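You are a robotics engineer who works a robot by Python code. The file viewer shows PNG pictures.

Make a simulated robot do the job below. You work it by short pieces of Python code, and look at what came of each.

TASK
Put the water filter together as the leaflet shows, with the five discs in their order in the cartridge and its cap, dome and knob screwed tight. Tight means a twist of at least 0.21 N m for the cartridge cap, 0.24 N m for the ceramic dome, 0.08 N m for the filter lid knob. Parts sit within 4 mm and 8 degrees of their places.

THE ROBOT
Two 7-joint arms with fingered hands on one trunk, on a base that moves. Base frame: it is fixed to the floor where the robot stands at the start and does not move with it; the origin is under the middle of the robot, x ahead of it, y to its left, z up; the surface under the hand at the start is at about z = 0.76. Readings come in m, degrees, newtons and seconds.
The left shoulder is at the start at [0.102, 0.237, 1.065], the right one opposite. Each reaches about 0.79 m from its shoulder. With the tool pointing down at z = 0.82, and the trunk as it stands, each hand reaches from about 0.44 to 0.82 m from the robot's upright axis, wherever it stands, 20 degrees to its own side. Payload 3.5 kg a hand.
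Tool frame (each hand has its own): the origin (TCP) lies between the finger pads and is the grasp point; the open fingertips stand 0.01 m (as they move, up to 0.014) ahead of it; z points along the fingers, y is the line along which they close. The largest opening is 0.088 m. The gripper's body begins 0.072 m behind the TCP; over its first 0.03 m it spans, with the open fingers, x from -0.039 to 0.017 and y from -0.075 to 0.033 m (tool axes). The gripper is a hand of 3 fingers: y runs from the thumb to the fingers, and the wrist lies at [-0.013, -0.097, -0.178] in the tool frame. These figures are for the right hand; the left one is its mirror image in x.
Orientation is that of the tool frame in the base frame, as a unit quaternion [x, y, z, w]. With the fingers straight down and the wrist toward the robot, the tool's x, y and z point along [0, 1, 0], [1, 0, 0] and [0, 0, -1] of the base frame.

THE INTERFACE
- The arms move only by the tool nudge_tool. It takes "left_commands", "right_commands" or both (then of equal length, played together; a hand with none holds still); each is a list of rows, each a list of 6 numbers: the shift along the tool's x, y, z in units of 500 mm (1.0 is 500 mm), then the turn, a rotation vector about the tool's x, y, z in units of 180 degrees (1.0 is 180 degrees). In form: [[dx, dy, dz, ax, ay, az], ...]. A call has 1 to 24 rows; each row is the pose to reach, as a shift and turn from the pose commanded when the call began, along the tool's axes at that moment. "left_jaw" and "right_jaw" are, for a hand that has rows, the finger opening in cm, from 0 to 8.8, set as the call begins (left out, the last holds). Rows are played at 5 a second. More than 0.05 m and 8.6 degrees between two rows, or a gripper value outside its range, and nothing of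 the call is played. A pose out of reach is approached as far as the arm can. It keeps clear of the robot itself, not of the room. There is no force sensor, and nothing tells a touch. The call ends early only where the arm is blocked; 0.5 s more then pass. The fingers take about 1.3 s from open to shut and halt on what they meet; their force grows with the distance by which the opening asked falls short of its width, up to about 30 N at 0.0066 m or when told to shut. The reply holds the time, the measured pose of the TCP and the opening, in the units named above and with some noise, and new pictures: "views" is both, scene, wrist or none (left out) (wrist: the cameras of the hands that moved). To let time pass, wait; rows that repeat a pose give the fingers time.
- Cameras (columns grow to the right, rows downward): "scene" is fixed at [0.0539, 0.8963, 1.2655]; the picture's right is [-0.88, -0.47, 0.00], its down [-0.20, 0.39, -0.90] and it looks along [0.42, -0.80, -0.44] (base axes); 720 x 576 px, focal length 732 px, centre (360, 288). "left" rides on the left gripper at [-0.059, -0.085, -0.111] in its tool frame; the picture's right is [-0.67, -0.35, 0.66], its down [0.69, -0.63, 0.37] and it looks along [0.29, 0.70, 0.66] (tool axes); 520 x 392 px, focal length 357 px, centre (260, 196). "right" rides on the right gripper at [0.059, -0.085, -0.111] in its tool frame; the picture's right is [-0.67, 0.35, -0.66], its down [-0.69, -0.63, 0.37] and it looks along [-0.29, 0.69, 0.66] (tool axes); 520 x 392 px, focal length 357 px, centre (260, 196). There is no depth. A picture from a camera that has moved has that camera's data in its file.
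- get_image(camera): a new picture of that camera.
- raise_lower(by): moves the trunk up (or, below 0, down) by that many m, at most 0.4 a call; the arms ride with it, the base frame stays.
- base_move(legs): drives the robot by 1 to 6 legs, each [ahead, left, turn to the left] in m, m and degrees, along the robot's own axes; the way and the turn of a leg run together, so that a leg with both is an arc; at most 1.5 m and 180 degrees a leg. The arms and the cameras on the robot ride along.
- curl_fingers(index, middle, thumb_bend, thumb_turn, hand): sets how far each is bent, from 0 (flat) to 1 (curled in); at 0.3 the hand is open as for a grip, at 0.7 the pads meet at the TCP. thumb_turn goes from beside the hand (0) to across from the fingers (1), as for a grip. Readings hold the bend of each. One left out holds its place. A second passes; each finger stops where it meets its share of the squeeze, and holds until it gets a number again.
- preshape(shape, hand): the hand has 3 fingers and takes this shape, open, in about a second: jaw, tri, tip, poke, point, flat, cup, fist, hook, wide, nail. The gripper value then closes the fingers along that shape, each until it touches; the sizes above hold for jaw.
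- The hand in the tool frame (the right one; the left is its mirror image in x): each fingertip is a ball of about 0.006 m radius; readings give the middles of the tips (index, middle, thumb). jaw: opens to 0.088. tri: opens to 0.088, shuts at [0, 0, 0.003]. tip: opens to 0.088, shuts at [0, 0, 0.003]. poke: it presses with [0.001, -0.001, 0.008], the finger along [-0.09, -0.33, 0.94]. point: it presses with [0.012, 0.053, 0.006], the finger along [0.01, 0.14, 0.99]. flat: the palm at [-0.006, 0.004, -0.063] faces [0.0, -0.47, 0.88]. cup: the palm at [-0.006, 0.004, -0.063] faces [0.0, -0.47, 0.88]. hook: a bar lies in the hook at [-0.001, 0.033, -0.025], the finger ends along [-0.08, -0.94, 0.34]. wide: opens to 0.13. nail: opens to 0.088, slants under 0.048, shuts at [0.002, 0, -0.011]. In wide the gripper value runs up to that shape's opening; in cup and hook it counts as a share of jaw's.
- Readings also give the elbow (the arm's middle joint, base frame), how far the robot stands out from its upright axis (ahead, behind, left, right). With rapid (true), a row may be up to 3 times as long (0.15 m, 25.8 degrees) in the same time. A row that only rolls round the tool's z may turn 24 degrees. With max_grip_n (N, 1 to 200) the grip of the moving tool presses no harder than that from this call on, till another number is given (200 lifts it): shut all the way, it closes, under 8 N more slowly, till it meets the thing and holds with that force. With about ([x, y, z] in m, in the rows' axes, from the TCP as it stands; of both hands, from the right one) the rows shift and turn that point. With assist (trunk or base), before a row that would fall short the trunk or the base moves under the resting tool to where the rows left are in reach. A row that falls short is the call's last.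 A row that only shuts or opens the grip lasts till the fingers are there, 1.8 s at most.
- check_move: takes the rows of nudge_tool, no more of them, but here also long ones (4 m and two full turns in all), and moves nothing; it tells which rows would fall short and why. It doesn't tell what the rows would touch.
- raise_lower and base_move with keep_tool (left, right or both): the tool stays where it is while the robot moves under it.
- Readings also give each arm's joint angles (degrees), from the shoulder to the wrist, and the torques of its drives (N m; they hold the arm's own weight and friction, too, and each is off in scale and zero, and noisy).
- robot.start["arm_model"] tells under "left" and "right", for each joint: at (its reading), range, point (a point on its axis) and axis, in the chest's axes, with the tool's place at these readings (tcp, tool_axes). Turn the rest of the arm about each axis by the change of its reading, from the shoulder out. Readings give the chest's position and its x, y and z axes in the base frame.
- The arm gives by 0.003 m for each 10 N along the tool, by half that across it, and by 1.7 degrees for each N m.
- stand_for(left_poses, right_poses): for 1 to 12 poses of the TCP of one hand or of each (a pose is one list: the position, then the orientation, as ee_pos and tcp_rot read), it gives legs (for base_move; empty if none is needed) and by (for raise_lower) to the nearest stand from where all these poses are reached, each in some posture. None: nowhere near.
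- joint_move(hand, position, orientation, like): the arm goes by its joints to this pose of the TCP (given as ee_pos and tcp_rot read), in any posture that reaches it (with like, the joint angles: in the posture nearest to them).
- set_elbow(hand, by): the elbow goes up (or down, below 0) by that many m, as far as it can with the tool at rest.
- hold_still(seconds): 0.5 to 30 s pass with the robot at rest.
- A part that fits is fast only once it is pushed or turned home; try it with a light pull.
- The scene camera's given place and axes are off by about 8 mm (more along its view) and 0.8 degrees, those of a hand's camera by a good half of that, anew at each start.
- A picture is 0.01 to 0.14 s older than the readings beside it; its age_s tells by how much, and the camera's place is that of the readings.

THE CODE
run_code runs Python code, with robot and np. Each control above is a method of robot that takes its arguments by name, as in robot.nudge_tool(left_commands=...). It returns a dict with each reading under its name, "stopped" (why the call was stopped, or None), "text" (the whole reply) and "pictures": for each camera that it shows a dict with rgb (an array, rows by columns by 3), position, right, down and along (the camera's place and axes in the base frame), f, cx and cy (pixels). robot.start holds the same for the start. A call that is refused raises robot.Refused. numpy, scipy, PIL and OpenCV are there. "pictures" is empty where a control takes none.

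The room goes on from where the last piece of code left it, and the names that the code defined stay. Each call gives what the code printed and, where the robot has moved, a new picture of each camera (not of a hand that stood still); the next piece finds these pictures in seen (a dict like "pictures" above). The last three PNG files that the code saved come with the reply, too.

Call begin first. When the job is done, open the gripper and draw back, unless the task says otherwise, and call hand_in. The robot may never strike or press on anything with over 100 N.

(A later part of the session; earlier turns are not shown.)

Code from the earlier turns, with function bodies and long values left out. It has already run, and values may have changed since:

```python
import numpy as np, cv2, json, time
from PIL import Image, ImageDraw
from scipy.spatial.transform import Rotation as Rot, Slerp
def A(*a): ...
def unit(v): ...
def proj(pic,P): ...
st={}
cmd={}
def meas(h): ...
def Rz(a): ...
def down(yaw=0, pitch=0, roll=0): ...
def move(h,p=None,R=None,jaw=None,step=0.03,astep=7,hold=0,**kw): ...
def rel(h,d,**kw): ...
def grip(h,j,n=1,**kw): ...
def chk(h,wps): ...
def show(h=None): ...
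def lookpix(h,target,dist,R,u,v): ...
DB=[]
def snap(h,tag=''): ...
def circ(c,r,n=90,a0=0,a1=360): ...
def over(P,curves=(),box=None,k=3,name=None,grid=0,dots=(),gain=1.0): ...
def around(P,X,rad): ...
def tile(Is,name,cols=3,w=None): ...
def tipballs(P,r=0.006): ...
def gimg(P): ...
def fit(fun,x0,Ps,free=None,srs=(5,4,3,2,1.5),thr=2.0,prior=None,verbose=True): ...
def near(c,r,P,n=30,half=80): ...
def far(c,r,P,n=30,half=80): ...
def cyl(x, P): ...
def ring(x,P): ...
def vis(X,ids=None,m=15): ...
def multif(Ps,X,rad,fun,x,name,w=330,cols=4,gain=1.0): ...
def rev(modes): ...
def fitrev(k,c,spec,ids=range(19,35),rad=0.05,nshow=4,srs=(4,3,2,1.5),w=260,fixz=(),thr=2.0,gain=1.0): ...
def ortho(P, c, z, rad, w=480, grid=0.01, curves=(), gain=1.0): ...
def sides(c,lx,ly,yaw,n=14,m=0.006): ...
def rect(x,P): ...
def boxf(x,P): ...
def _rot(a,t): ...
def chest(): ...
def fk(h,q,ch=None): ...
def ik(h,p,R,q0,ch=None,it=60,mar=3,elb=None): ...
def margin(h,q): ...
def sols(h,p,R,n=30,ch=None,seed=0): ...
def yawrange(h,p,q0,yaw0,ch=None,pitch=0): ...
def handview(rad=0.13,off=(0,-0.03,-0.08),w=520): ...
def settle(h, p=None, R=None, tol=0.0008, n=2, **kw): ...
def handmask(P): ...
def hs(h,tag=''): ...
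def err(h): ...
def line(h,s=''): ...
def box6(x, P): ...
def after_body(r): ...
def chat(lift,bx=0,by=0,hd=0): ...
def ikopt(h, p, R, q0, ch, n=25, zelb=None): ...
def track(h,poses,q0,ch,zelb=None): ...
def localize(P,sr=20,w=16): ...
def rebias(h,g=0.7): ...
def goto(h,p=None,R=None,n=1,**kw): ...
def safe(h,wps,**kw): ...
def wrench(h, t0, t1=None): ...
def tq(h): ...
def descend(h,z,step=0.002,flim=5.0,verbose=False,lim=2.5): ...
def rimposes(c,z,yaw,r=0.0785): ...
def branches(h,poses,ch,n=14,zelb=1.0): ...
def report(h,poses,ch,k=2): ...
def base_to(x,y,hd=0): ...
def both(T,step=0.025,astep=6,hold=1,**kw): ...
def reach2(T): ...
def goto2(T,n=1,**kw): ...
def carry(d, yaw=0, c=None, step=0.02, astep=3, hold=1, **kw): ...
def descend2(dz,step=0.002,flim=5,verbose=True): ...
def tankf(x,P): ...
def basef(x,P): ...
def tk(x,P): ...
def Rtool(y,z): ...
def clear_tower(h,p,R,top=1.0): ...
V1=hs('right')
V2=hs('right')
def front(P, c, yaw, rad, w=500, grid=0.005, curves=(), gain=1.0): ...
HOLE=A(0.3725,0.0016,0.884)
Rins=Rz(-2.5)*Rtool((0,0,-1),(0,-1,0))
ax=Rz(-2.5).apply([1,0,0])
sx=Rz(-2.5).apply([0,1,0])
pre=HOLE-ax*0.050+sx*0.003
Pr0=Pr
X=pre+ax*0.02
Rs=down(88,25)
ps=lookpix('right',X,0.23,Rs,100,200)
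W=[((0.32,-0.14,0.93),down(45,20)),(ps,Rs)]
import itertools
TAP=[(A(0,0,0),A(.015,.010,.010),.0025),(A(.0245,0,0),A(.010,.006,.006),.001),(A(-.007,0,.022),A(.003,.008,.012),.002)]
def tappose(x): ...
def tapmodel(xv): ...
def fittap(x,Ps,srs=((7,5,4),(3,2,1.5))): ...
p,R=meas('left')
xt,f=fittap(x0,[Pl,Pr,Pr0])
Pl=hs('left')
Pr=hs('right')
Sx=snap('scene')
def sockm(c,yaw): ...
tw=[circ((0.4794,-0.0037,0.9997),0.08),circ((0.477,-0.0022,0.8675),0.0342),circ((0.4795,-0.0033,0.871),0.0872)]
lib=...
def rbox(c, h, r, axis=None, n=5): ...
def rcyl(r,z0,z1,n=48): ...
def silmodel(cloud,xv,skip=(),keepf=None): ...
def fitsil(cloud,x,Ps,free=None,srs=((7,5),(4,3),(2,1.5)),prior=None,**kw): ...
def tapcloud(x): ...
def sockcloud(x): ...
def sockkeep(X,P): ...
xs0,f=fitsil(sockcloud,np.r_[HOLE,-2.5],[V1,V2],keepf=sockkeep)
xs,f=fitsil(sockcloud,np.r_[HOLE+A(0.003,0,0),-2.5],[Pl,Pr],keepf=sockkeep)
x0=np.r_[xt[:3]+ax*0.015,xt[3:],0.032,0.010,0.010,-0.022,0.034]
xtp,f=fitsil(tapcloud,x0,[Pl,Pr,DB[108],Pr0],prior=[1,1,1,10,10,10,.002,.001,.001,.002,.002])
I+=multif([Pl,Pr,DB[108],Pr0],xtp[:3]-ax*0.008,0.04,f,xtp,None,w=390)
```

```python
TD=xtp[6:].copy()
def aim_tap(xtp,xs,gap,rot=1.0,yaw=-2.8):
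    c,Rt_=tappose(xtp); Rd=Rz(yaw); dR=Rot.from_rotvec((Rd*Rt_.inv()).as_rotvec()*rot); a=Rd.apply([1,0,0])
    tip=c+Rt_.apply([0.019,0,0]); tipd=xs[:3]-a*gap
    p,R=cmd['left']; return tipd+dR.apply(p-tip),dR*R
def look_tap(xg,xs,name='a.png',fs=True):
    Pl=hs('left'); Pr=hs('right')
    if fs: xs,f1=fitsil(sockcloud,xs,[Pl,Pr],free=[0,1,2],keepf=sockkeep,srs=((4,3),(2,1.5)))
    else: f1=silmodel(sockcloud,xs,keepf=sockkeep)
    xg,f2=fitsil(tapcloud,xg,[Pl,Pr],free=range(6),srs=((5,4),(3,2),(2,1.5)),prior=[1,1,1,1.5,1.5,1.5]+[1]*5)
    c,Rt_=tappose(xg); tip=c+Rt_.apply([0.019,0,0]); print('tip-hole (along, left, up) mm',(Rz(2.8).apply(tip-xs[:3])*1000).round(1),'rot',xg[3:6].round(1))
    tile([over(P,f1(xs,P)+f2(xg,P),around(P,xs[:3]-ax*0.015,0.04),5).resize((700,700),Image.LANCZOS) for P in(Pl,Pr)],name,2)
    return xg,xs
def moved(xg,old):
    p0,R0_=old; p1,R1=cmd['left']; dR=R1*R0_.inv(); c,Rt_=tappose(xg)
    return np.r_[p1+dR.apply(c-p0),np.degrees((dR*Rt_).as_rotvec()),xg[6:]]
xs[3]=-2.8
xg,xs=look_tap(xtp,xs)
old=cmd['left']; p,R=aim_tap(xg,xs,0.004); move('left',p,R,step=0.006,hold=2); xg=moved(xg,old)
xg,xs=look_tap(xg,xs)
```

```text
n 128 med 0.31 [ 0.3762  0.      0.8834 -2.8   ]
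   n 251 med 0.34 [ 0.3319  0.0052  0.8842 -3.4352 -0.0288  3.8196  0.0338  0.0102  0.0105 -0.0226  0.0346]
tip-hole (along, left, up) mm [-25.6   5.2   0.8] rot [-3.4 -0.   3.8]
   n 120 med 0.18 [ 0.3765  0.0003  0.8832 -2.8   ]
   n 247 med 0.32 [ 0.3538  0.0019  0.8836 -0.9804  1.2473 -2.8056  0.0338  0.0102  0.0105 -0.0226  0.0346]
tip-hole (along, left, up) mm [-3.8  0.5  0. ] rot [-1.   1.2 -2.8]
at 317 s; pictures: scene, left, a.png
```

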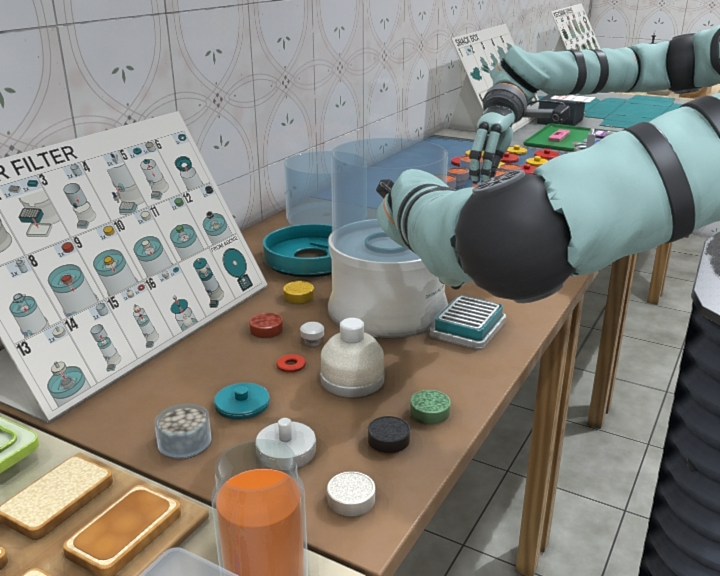

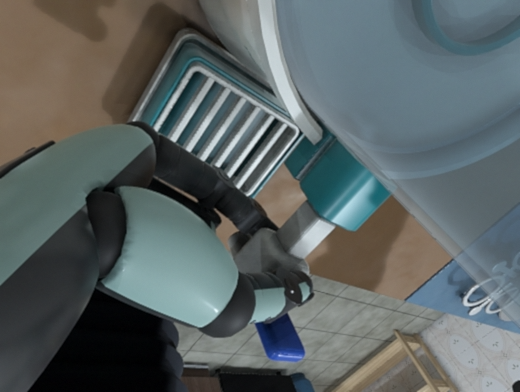

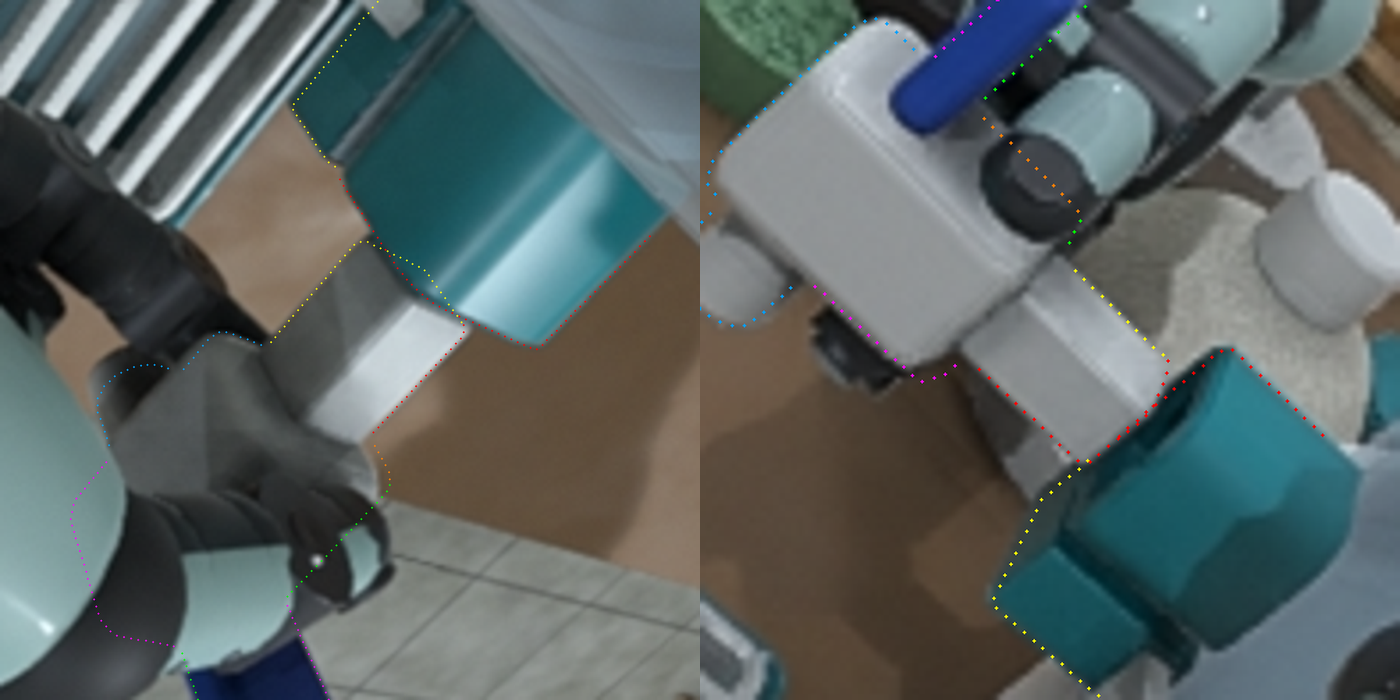

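```python
def shiftof(P0,P1,box):
    x0,y0,x1,y1=[int(b) for b in box]; g=lambda P:cv2.cvtColor(P['rgb'],cv2.COLOR_RGB2GRAY).astype(np.float32); sr=10
    M=cv2.matchTemplate(g(P1)[y0-sr:y1+sr,x0-sr:x1+sr],g(P0)[y0:y1,x0:x1],cv2.TM_CCOEFF_NORMED); yy,xx=np.unravel_index(M.argmax(),M.shape)
    if min(yy,xx)==0 or max(yy,xx)==2*sr: return A(99,99)
    dx=0.5*(M[yy,xx-1]-M[yy,xx+1])/(M[yy,xx-1]-2*M[yy,xx]+M[yy,xx+1]); dy=0.5*(M[yy-1,xx]-M[yy+1,xx])/(M[yy-1,xx]-2*M[yy,xx]+M[yy+1,xx])
    return A(xx-sr+dx,yy-sr+dy)
ax=Rz(-2.8).apply([1,0,0]); sx=Rz(-2.8).apply([0,1,0])
Pref=hs('right'); bs=around(Pref,xs[:3]+A(0.008,-0.011,-0.018),0.009); bt=(25,265,95,335)
rel('left',-sx*0.0004,quiet=True); t0=tq('left'); tot=0
for i in range(13):
    rel('left',ax*0.0015,hold=1,quiet=True); tot+=1.5; P=hs('right'); d=shiftof(Pref,P,bs)
    print('%.1f'%tot,'e',err('left')[0].round(1),'F',wrench('left',t0)[:3].round(1),'socket px',d.round(1),'stand px',shiftof(Pref,P,bt).round(1))
    if np.linalg.norm(d)>2.0: break
xg2=xg.copy(); xg2[:3]+=ax*tot/1000; xg2,xs=look_tap(xg2,xs)
```

```text
1.5 e [ 2.   0.9 -0.5] F [ 1.5  0.1 -1.2] socket px [0.1 0.3] stand px [-0.2  0.2]
3.0 e [ 1.1  1.4 -0.2] F [-0.5  0.4 -0.6] socket px [0.1 0.3] stand px [-0.3  0.2]
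4.5 e [ 1.2  1.2 -0.7] F [ 1.4 -1.5 -1.1] socket px [0.  0.2] stand px [-0.2  0.2]
6.0 e [0.7 1.  0.4] F [ 0.7  0.2 -0.7] socket px [0.1 0.1] stand px [-0.1  0.1]
7.5 e [ 1.2  1.8 -1.4] F [-0.1  0.3  1.3] socket px [0.1 0.3] stand px [-0.1  0.1]
9.0 e [0.6 1.8 0.4] F [ 1.  -1.6 -1.5] socket px [0.1 0.2] stand px [-0.2  0.2]
10.5 e [-0.1  1.5  0.7] F [ 0.  -0.6 -0.4] socket px [0.  0.1] stand px [-0.1  0.1]
12.0 e [-0.1  1.4  0.8] F [-0.2 -0.  -1.1] socket px [0.1 0.1] stand px [-0.  0.]
13.5 e [2.  0.7 0.1] F [-0.   0.4  0.3] socket px [0.1 0.2] stand px [-0.1  0.1]
15.0 e [1.  1.8 1.5] F [ 1.3 -0.9 -1.5] socket px [0.1 0.1] stand px [-0.1  0.1]
16.5 e [0.6 1.9 0.7] F [-2.3 -0.8 -2. ] socket px [ 0.4 -0. ] stand px [ 0.1 -0. ]
18.0 e [0.5 2.5 0.8] F [-0.9  0.2 -3.2] socket px [ 0.5 -0.1] stand px [-0.1  0.1]
19.5 e [1.  2.7 0.3] F [-0.4 -1.5 -0.5] socket px [ 0.5 -0.2] stand px [-0.  0.]
   n 96 med 0.22 [ 0.3766  0.0008  0.8833 -2.8   ]
   n 182 med 0.42 [ 0.3725  0.0011  0.8849  5.2302 -3.761  -0.9636  0.0338  0.0102  0.0105 -0.0226  0.0346]
tip-hole (along, left, up) mm [14.8  0.7  2.8] rot [ 5.2 -3.8 -1. ]
at 325 s; pictures: scene, left, a.png
```

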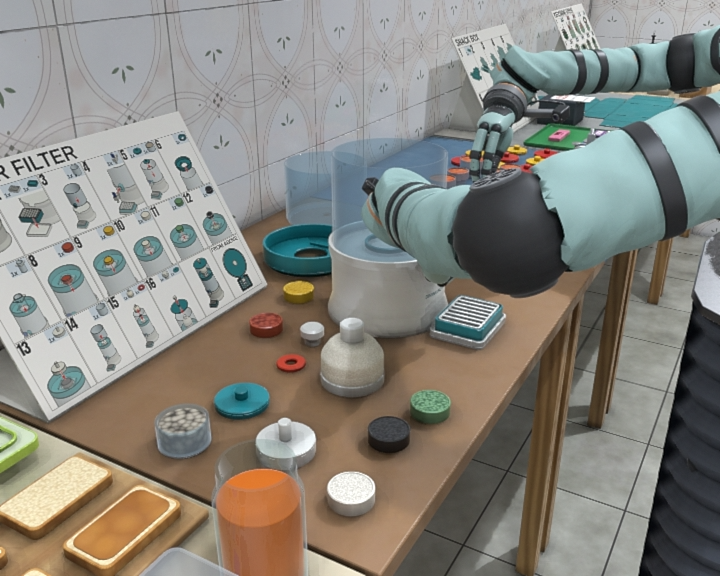

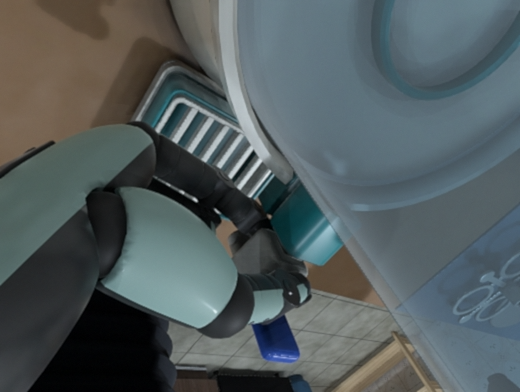

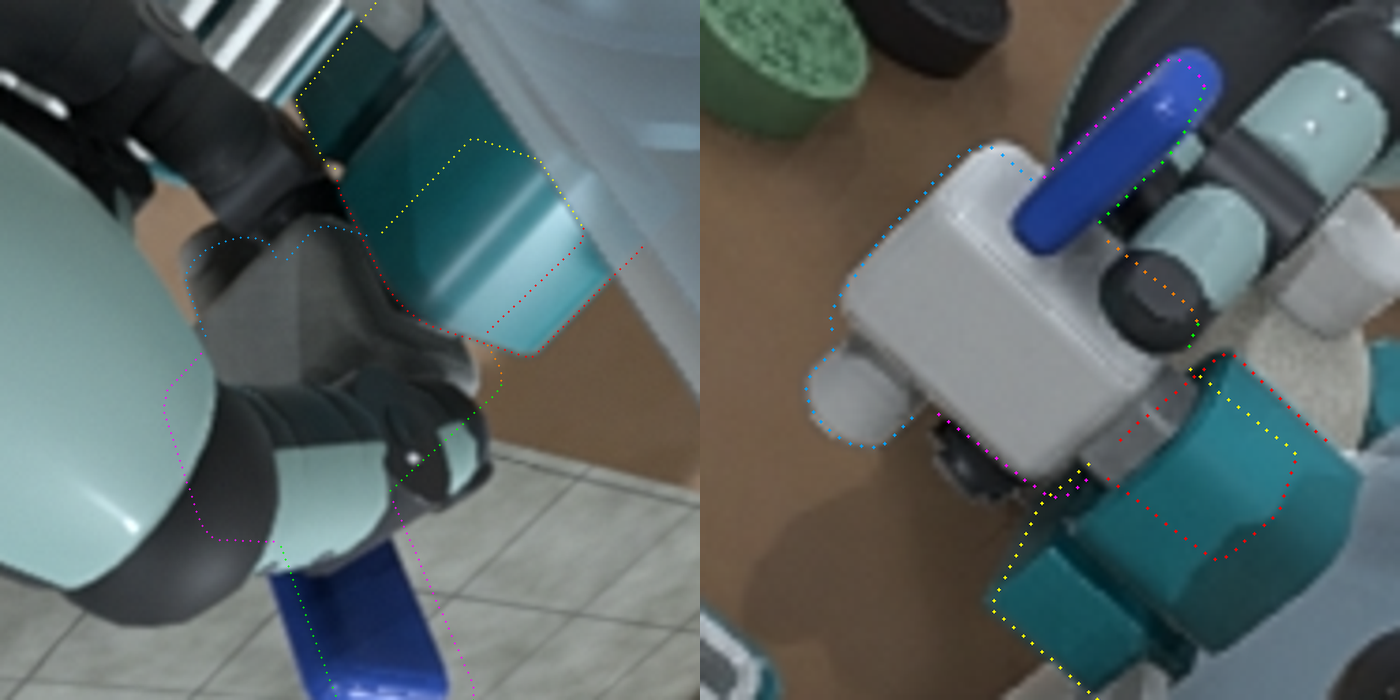

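```python
Ptap=hs('right'); bl_=around(Ptap,xg2[:3]+A(-0.028,-0.01,-0.002),0.009)
for i in range(8):
    rel('left',ax*0.001,hold=1,quiet=True); tot+=1; P=hs('right'); d=shiftof(Pref,P,bs); ds=shiftof(Pref,P,bt)
    print('%.1f'%tot,'e',err('left')[0].round(1),'F',wrench('left',t0)[:3].round(1),'tap px',shiftof(Ptap,P,bl_).round(1),'socket px',d.round(1),'stand px',ds.round(1))
    if np.linalg.norm(d)>2.5 or np.linalg.norm(ds)>1.2: break
Pl=hs('left'); tile([over(Q,[],around(Q,xs[:3]-ax*0.01,0.035),5).resize((700,700),Image.LANCZOS) for Q in(Pl,P)],'a.png',2)
```

```text
20.5 e [ 1.   2.8 -0.6] F [ 0.8 -0.5 -0.8] tap px [0.3 2. ] socket px [ 0.6 -0.3] stand px [-0.  0.]
21.5 e [-0.1  2.3 -0.4] F [ 0.8 -0.4 -1.4] tap px [2.3 2.7] socket px [ 0.6 -0.1] stand px [-0.2  0.2]
22.5 e [0.4 2.3 0.3] F [-3.6  0.9  0.9] tap px [3.  3.6] socket px [0.6 0. ] stand px [0.9 1. ]
at 327 s; pictures: scene, a.png
```

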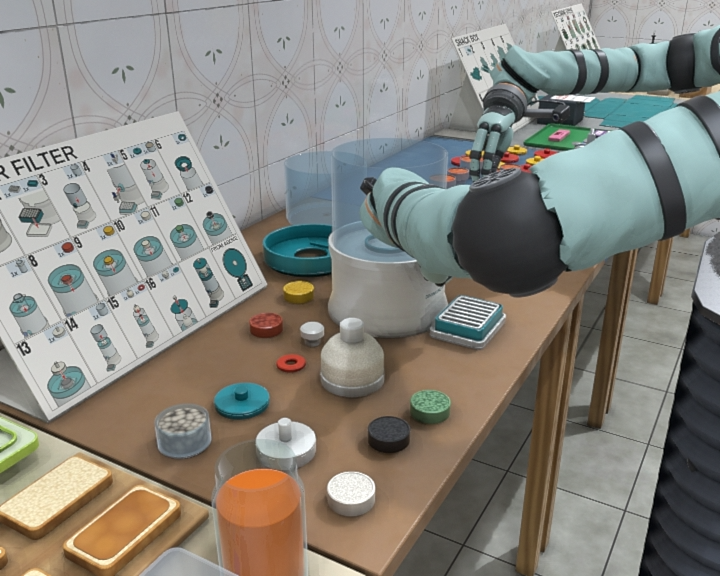

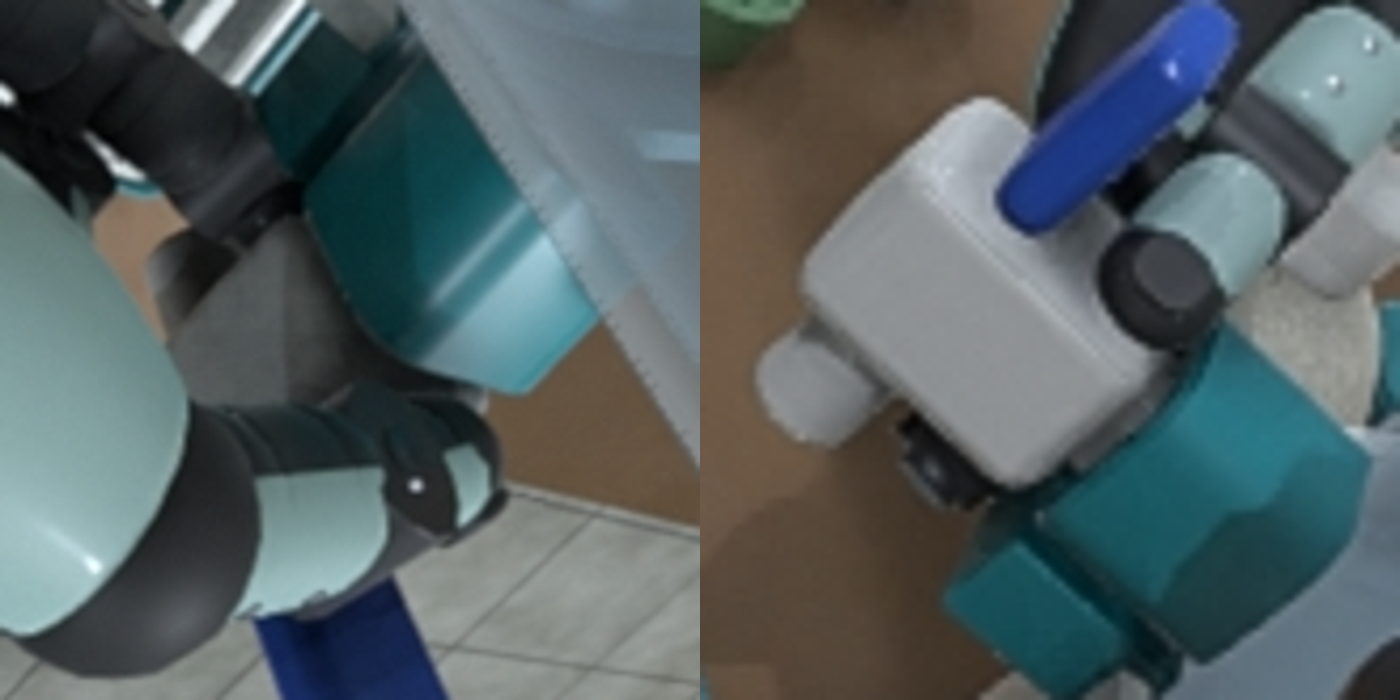

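```python
P=hs('right')
for n,b in{'tray':bt,'tray2':(60,235,120,290),'tray3':(15,320,80,370),'text':(125,290,165,345),'rim':(185,290,215,380),'wall':(330,20,420,90),'bread':(215,135,280,200),'socket':bs,'socktop':(190,215,235,260),'ring':(235,310,310,375)}.items(): print(n,shiftof(Pref,P,b).round(2))
tile([over(Q,[],(0,100,260,392),3) for Q in(Pref,P)],'a.png',2)
```

```text
tray [0.94 0.95]
tray2 [0.94 0.98]
tray3 [0.96 0.94]
text [0.15 0.32]
rim [-0.06  0.2 ]
wall [0.03 0.03]
bread [ 0.14 -0.01]
socket [0.55 0.01]
socktop [0.09 0.77]
ring [-0.04  0.03]
at 327 s; pictures: a.png
```

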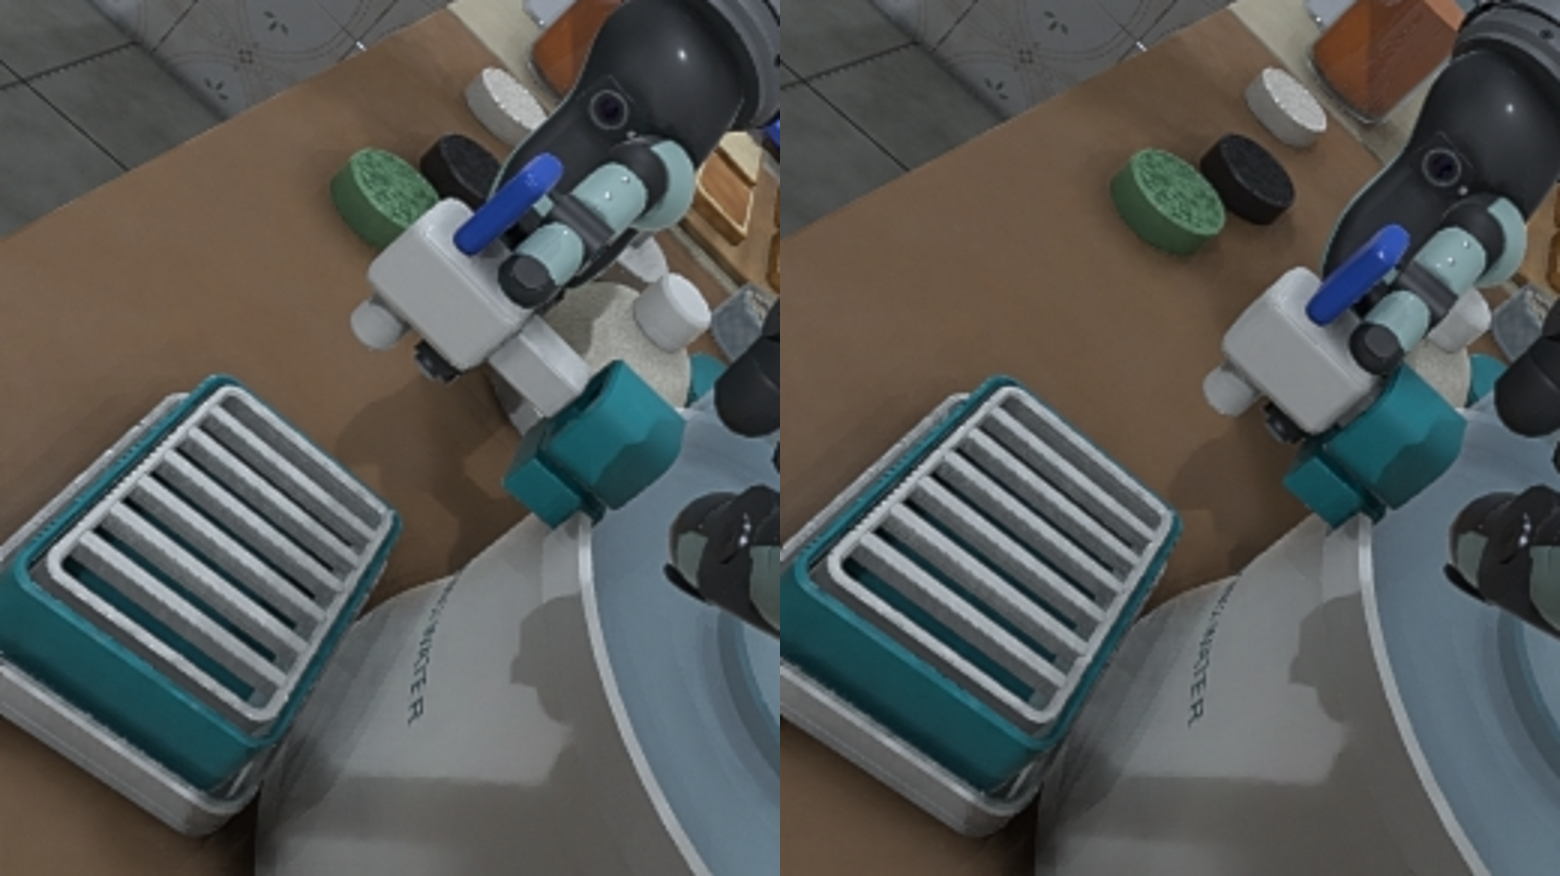

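```python
rel('left',-ax*0.0007,quiet=True)
TC=A(0.4806,-0.0042)
def rimpose(az,z,c=None,r=0.0785): 
    c=TC if c is None else c
    return A(c[0]+r*np.cos(np.radians(az)),c[1]+r*np.sin(np.radians(az)),z),down(az-180)
pr,Rr_=rimpose(210,1.04)
W=[((0.36,-0.11,1.05),down(70,15)),(pr,Rr_)]; print(chk('right',W+[(pr-A(0,0,0.06),Rr_)]))
safe('right',W,jaw=3.6); goto('right',pr-A(0,0,0.015),Rr_); show('right')
P=hs('right')
x=fit(tk,(TC[0],TC[1],0.9997,TC[0],TC[1],0.8675),[P],free=[0,1,3,4],srs=(4,3,2,1.5)); over(P,tk(x,P)+tipballs(P),k=2,name='a.png')
```

```text
every row is in reach
right fingertips at the last pose, as now bent (base frame): [[0.421, -0.033, 0.976], [0.428, -0.045, 0.976], [0.404, -0.049, 0.977]]
right p [ 0.4122 -0.0433  1.025 ] err mm [-0.417  0.15  -0.   ] aerr [-0.06 -0.1  -0.  ] w 0.0356 q [94.9, 52.2, -78.2, 106.8, 86.9, -69.9, 72.7] elb [0.2197, -0.3694, 1.2298]
   n 80 med 0.20 [ 0.4808 -0.0049  0.9997  0.4805 -0.0019  0.8675]
at 331 s; pictures: scene, right, a.png
```

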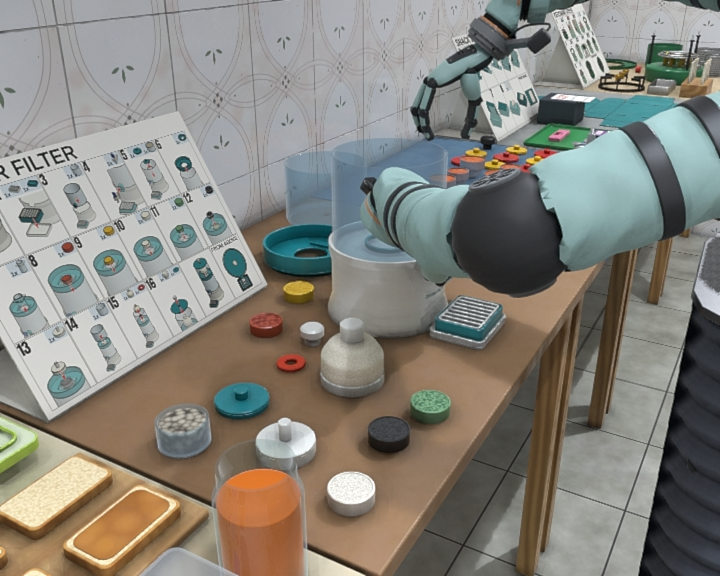

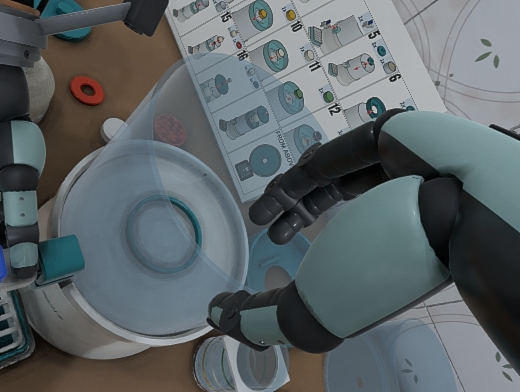

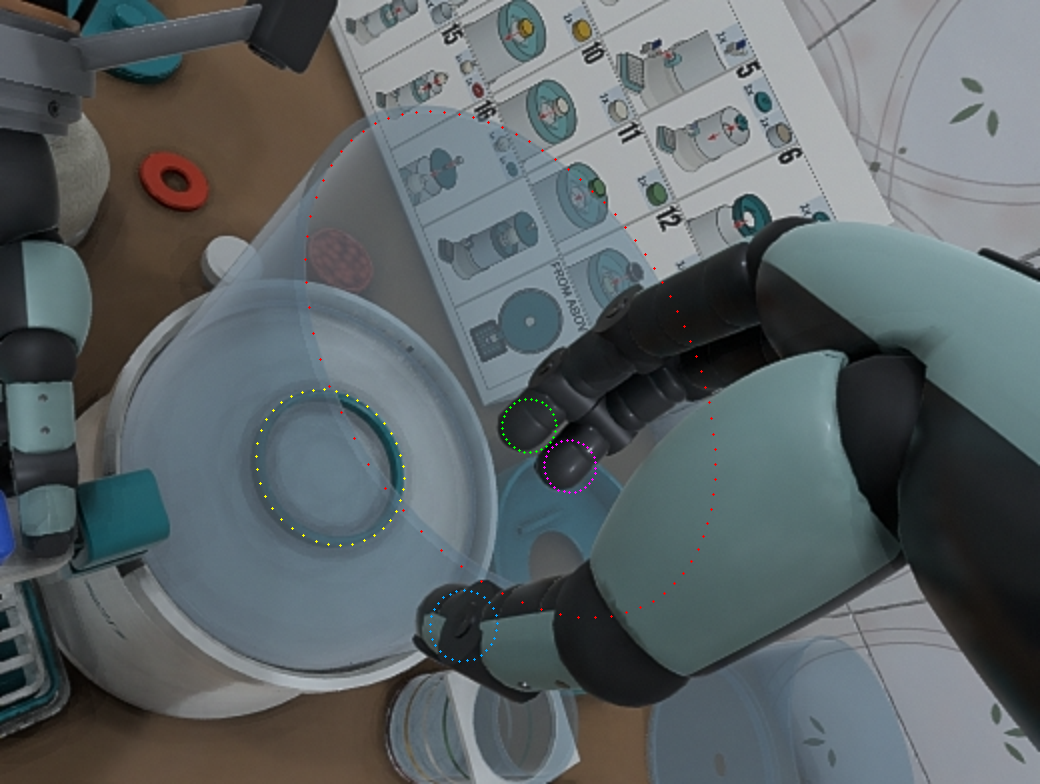

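```python
ok=descend('right',0.989,step=0.009)
grip('right',0,3,max_grip_n=30); line('right'); print(st['right_fingertips'])
t0r=tq('right'); rel('right',(0,0,-0.005),step=0.002,hold=1,quiet=True); line('right'); print(wrench('right',t0r).round(1))
Pr1=hs('right')
grip('left',3.2,3,quiet=True); line('left')
rel('left',sx*0.03-ax*0.002,step=0.008,hold=1,quiet=True)
Pl=hs('left'); Pr=hs('right')
tile([over(Q,[],around(Q,xs[:3]-ax*0.005,0.04),5).resize((520,520),Image.LANCZOS) for Q in(Pl,Pr1,Pr)],'a.png',3)
```

```text
at [ 0.4123 -0.0423  0.9885] e [-0.3  1.2 -0.5]
 r cmd [ 0.4126 -0.0435  0.989 ] e [-0.3  1.5 -0.8] a [-0.06 -0.1  -0.  ] w 0.0002 tq [12.81, 3.31, 5.88, -0.09, -0.12, 0.19, -0.04]
[[0.0056, 0.0015, 0.0022], [-0.0106, 0.0029, 0.0033], [0.0, -0.0064, 0.0014]]
 r cmd [ 0.4126 -0.0435  0.984 ] e [0.6 0.7 3.1] a [-0.02 -0.26 -0.  ] w 0.0002 tq [9.44, 1.4, 2.71, -0.42, 0.35, -0.04, -0.08]
[-3.4 -3.8  8.6  0.6 -0.5  0.1]
 l cmd [0.3659 0.0024 0.8833] e [-0.4  2.6  0.4] a [-0.11 -0.02  0.19] w 0.0301 tq [15.16, 3.14, 8.01, 2.27, 0.2, 0.12, -0.05]
at 340 s; pictures: scene, right, left, a.png
```

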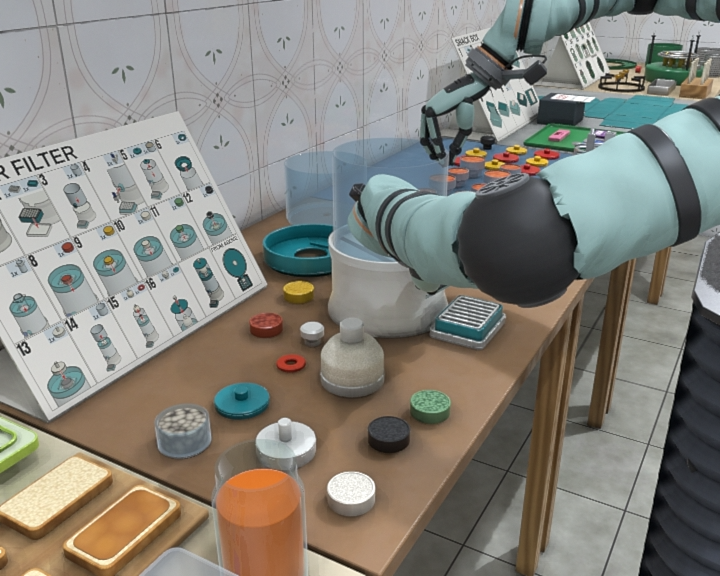

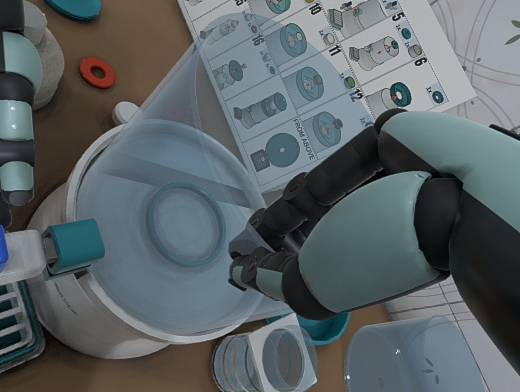

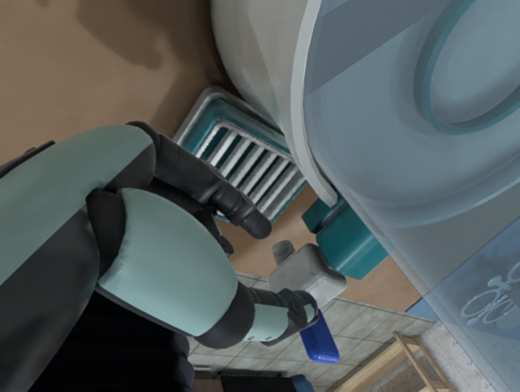

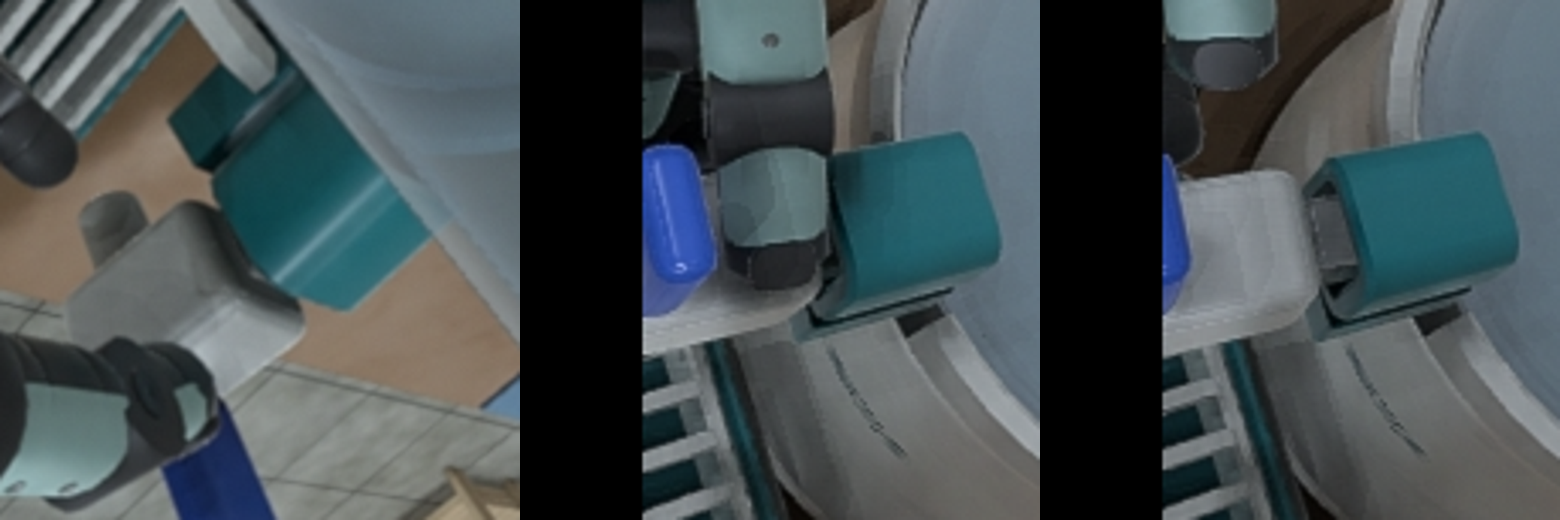

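```python
Rpush=Rz(25)*Rins; face=A(0.3766,0.0003,0.8833)-ax*0.0385
pp=face-ax*0.006-Rpush.apply([0,0,0.003])
W=[((0.318,0.035,0.8833),Rins),((0.315,0.03,0.8833),Rpush),(pp-ax*0.012,Rpush)]
print(chk('left',W))
safe('left',W[:2],jaw=0.3,step=0.015); rebias('left'); goto('left',pp-ax*0.010,Rpush,step=0.01); show('left'); print(st['left_fingertips'])
Pref=hs('right'); Pl=hs('left')
rel('left',ax*0.004,hold=1,quiet=True); t0=tq('left'); tot=0; pics=[]
for i in range(14):
    rel('left',ax*0.0012,hold=1,quiet=True); tot+=1.2; P=hs('right'); F=wrench('left',t0); pics.append(P)
    print('%.1f'%tot,'p',meas('left')[0],'e',err('left')[0].round(1),'F',F[:3].round(1),'socket',shiftof(Pref,P,(55,215,110,275)).round(1),'stand',shiftof(Pref,P,(30,295,110,360)).round(1),'tipx',st['left_fingertips'][0][0],st['left_fingertips'][2][0])
    if F[0]<-12 or np.linalg.norm(shiftof(Pref,P,(30,295,110,360)))>3: break
Pl2=hs('left')
tile([over(Q,[],around(Q,xs[:3]-ax*0.015,0.04),5).resize((520,520),Image.LANCZOS) for Q in(Pl,Pl2,P)],'a.png',3)
```

```text
every row is in reach
left fingertips at the last pose, as now bent (base frame): [[0.321, 0.004, 0.862], [0.298, 0.041, 0.888], [0.321, 0.005, 0.907]]
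left p [0.321  0.0059 0.8834] err mm [-0.017  0.166  0.1  ] aerr [-0.52 -0.27  0.17] w 0.0024 q [15.5, 18.8, -24.0, 115.7, 71.4, -79.2, 172.2] elb [0.0134, 0.3193, 0.8879]
[[-0.0013, 0.008, 0.0038], [0.0065, -0.0034, -0.0389], [-0.0012, -0.0081, 0.0031]]
1.2 p [0.3272 0.0042 0.8831] e [ 1.  -1.3 -0.2] F [-3.1  1.2  0.2] socket [ 0. -0.] stand [-0.  0.] tipx -0.0013 -0.0012
2.4 p [0.3281 0.0044 0.8826] e [ 0.7 -1.  -0.7] F [-2.8  0.8 -0.4] socket [ 0. -0.] stand [-0.  0.] tipx -0.0013 -0.0012
3.6 p [0.3299 0.0036 0.8828] e [ 1.3 -1.8 -0.5] F [-3.1  1.4  0.2] socket [ 0. -0.] stand [-0.  0.] tipx -0.0013 -0.0012
4.8 p [0.3304 0.0048 0.884 ] e [ 0.6 -0.5  0.7] F [-1.4 -0.1 -0.3] socket [ 0. -0.] stand [-0.   0.1] tipx -0.0013 -0.0012
6.0 p [0.3311 0.0044 0.8825] e [ 0.1 -0.8 -0.8] F [-1.6  0.7 -0.3] socket [0. 0.] stand [-0.1  0.2] tipx -0.0013 0.0003
7.2 p [0.3336 0.0043 0.8842] e [ 1.4 -0.9  0.9] F [-3.4  1.7  0. ] socket [-0.2 -0.1] stand [-0.1  0.1] tipx -0.0013 0.0003
8.4 p [0.3347 0.0041 0.8833] e [ 1.3 -1.   0. ] F [-2.7  1.1 -0.1] socket [-0.2 -0.1] stand [-0.2  0.1] tipx -0.0013 0.0003
9.6 p [0.336  0.0044 0.8835] e [ 1.4 -0.7  0.2] F [-4.  -1.2 -0.3] socket [-0.2 -0.2] stand [-0.2  0.1] tipx -0.0013 0.0012
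10.8 p [0.3367 0.0054 0.8834] e [0.9 0.4 0.1] F [-6.2 -0.2 -0.1] socket [ 0.6 -0.9] stand [-0.6  0.1] tipx -0.0003 0.0004
12.0 p [0.337  0.0055 0.8832] e [ 0.   0.5 -0.1] F [-11.1  -3.2  -4.7] socket [ 1.  -2.1] stand [-0.7  1. ] tipx -0.0021 -0.0008
13.2 p [0.3382 0.0056 0.8842] e [0.  0.7 0.9] F [-13.    0.4  -0.2] socket [ 2.3 -2.7] stand [-0.2  0.9] tipx -0.0007 0.0008
at 352 s; pictures: scene, left, a.png
```

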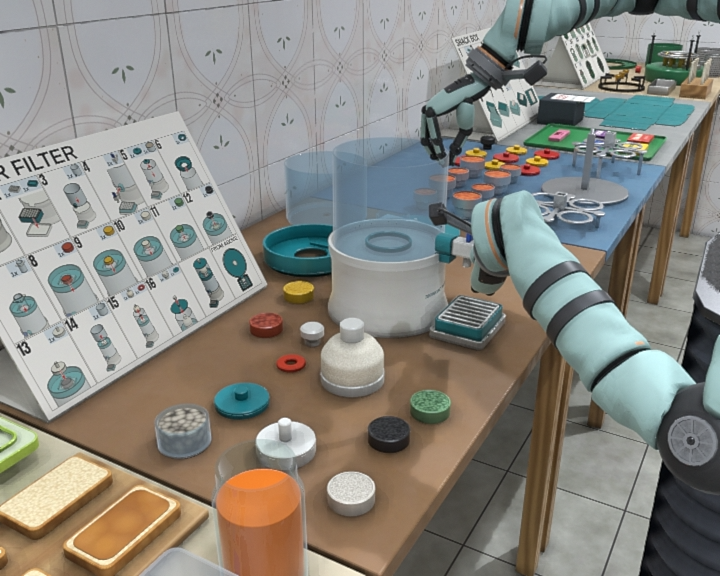

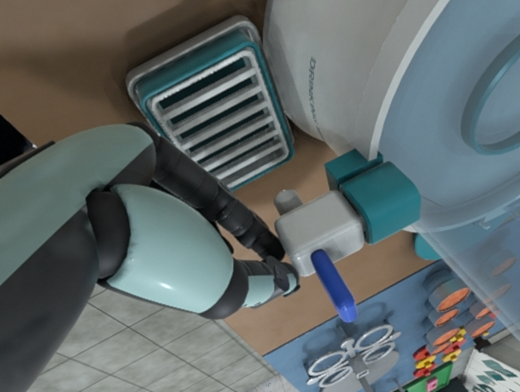

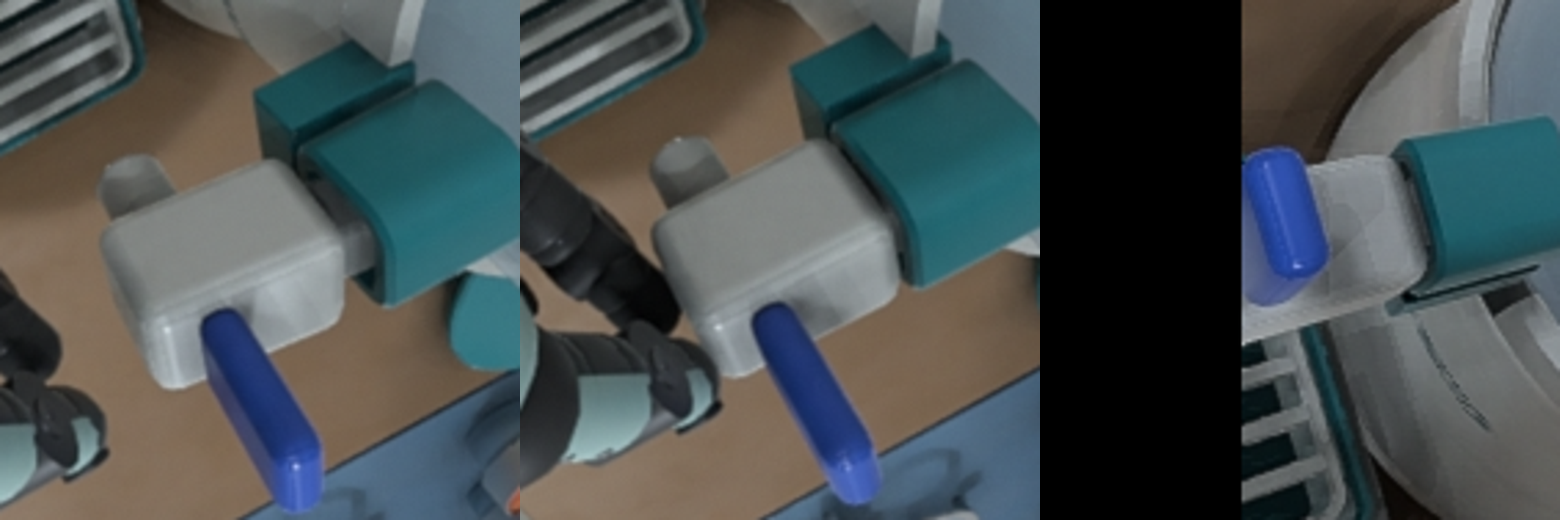

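```python
rel('right',(0,0,-0.004),step=0.002,hold=1,quiet=True); line('right'); print(wrench('right',t0r).round(1))
Pref2=hs('right'); Is=[]
def gapview(Q): return ortho(Q,(0.372,0.0),0.8945,0.022,w=390,grid=0.005,gain=1.3)
Is.append(gapview(Pref2))
for i in range(3):
    rel('left',ax*0.0012,hold=2,quiet=True); tot+=1.2; P=hs('right'); F=wrench('left',t0)
    print('%.1f'%tot,'p',meas('left')[0],'e',err('left')[0].round(1),'F',F[:3].round(1),'tap',shiftof(Pref2,P,(12,225,40,270)).round(1),'socket',shiftof(Pref2,P,(60,215,110,275)).round(1),'stand',shiftof(Pref2,P,(30,295,110,360)).round(1),'tips',st['left_fingertips'][0],st['left_fingertips'][2])
    Is.append(gapview(P))
    if F[0]<-24 or np.linalg.norm(shiftof(Pref2,P,(30,295,110,360)))>3: break
tile(Is,'a.png',4)
```

```text
r cmd [ 0.4126 -0.0435  0.98  ] e [-0.2  0.1  7.2] a [ 0.08 -0.31 -0.  ] w 0.0002 tq [6.58, 0.07, -0.22, 0.89, 1.21, -0.16, -0.11]
[ 0.1 -3.5 14.8  0.6 -0.5  0.1]
14.4 p [0.3387 0.0059 0.8837] e [-0.7  1.1  0.4] F [-11.7  -0.2  -1.8] tap [ 1.  -1.2] socket [0.  0.1] stand [-0.1  0.1] tips [-0.0009, 0.0077, 0.0042] [0.0001, -0.0091, 0.0029]
15.6 p [0.3385 0.0036 0.884 ] e [-2.1 -1.2  0.7] F [-13.8  -1.9  -2.4] tap [ 1.  -1.4] socket [-0.  0.] stand [-0.2  0.2] tips [-0.0012, 0.008, 0.0024] [-0.0002, -0.0077, 0.003]
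16.8 p [0.3388 0.0036 0.8838] e [-3.  -1.1  0.5] F [-19.5  -2.9  -4.8] tap [ 1.1 -2. ] socket [-0.1 -0.1] stand [-0.2  0.1] tips [-0.0012, 0.008, 0.0024] [-0.0007, -0.0095, 0.0021]
at 356 s; pictures: scene, left, a.png
```

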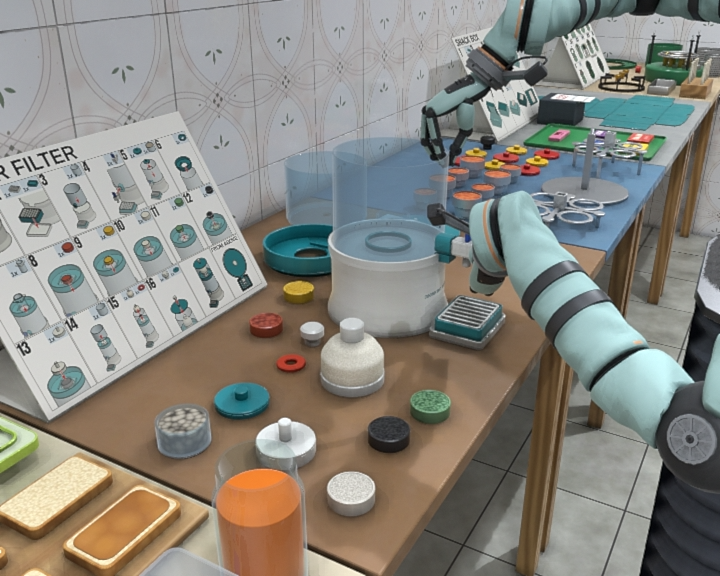

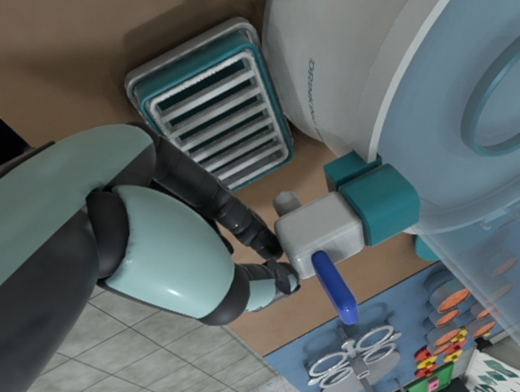

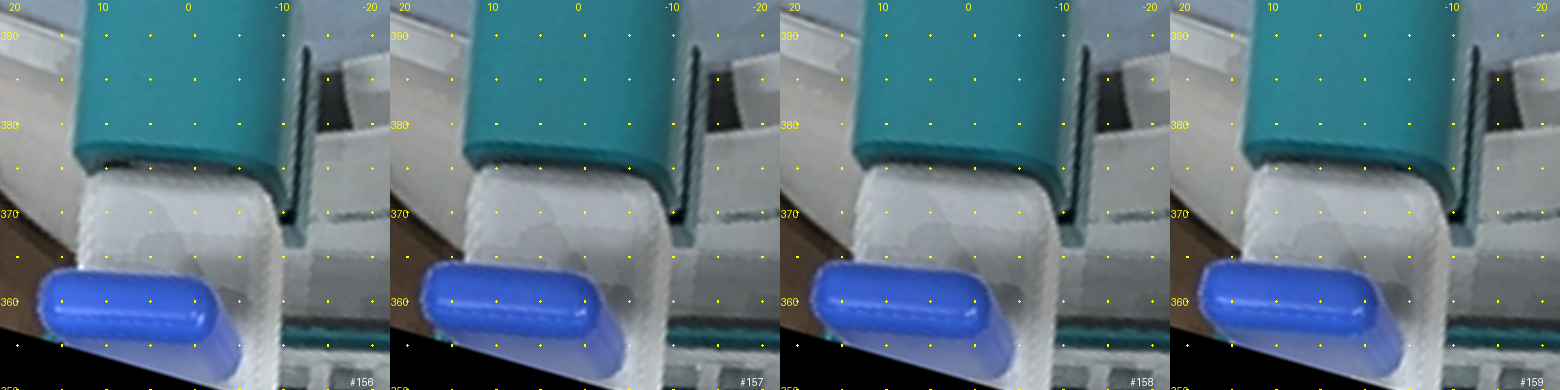

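```python
rel('left',-ax*0.018,step=0.004,hold=1,quiet=True)
Pa=hs('right')
gp=A(0.3772,0.0012,0.8835)-ax*0.0100+sx*0.004
safe('left',[((0.318,0.035,0.8835),Rins),(gp+sx*0.03,Rins)],jaw=3.2,step=0.012); rebias('left')
goto('left',gp+sx*0.012,Rins,step=0.008); move('left',gp,Rins,step=0.004,hold=1,quiet=True); show('left')
grip('left',0,5,max_grip_n=3,quiet=True); line('left'); print(st['left_fingertips'])
Pb=hs('right'); t0=tq('left')
for i in range(3):
    rel('left',-ax*0.001,hold=1,quiet=True); P=hs('right')
    print('e',err('left')[0].round(1),'F',wrench('left',t0)[:3].round(1),'tap body',shiftof(Pa,P,(11,262,36,284)).round(1),'tips',st['left_fingertips'][0],st['left_fingertips'][2])
rel('left',ax*0.002,quiet=True)
grip('left',3.2,3,quiet=True); rel('left',sx*0.03,step=0.008,hold=1,quiet=True)
Pc=hs('right'); tile([gapview(Q) for Q in(Pa,Pb,P,Pc)],'a.png',4)
```

```text
left p [0.3669 0.0054 0.8824] err mm [-0.5073 -0.2837 -1.1   ] aerr [-0.   -0.   -0.09] w 0.0288 q [35.1, 23.4, -24.7, 89.0, 105.2, -89.7, 146.7] elb [0.1132, 0.3254, 0.9344]
 l cmd [0.3674 0.0057 0.8835] e [-0.5 -0.3 -0.8] a [-0.   -0.   -0.25] w 0.0159 tq [11.6, 1.72, 4.08, 4.93, 0.02, 0.08, -0.05]
[[0.0003, 0.0145, 0.0032], [0.0074, -0.0039, -0.0436], [-0.0003, -0.0147, 0.0029]]
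e [-1.5 -0.8 -0.2] F [ 2.4  1.4 -0. ] tap body [-3.2  3.9] tips [0.0003, 0.0145, 0.0032] [-0.0003, -0.0147, 0.0029]
e [-1.1  0.  -0.6] F [-0.4  0.4 -0.4] tap body [1.8 2.1] tips [0.0003, 0.0145, 0.0032] [-0.0003, -0.0147, 0.0029]
e [-0.5 -0.2 -0.6] F [ 3.2 -0.5 -2.3] tap body [1.3 3. ] tips [0.0003, 0.0145, 0.0032] [-0.0003, -0.0147, 0.0029]
at 369 s; pictures: scene, left, a.png
```

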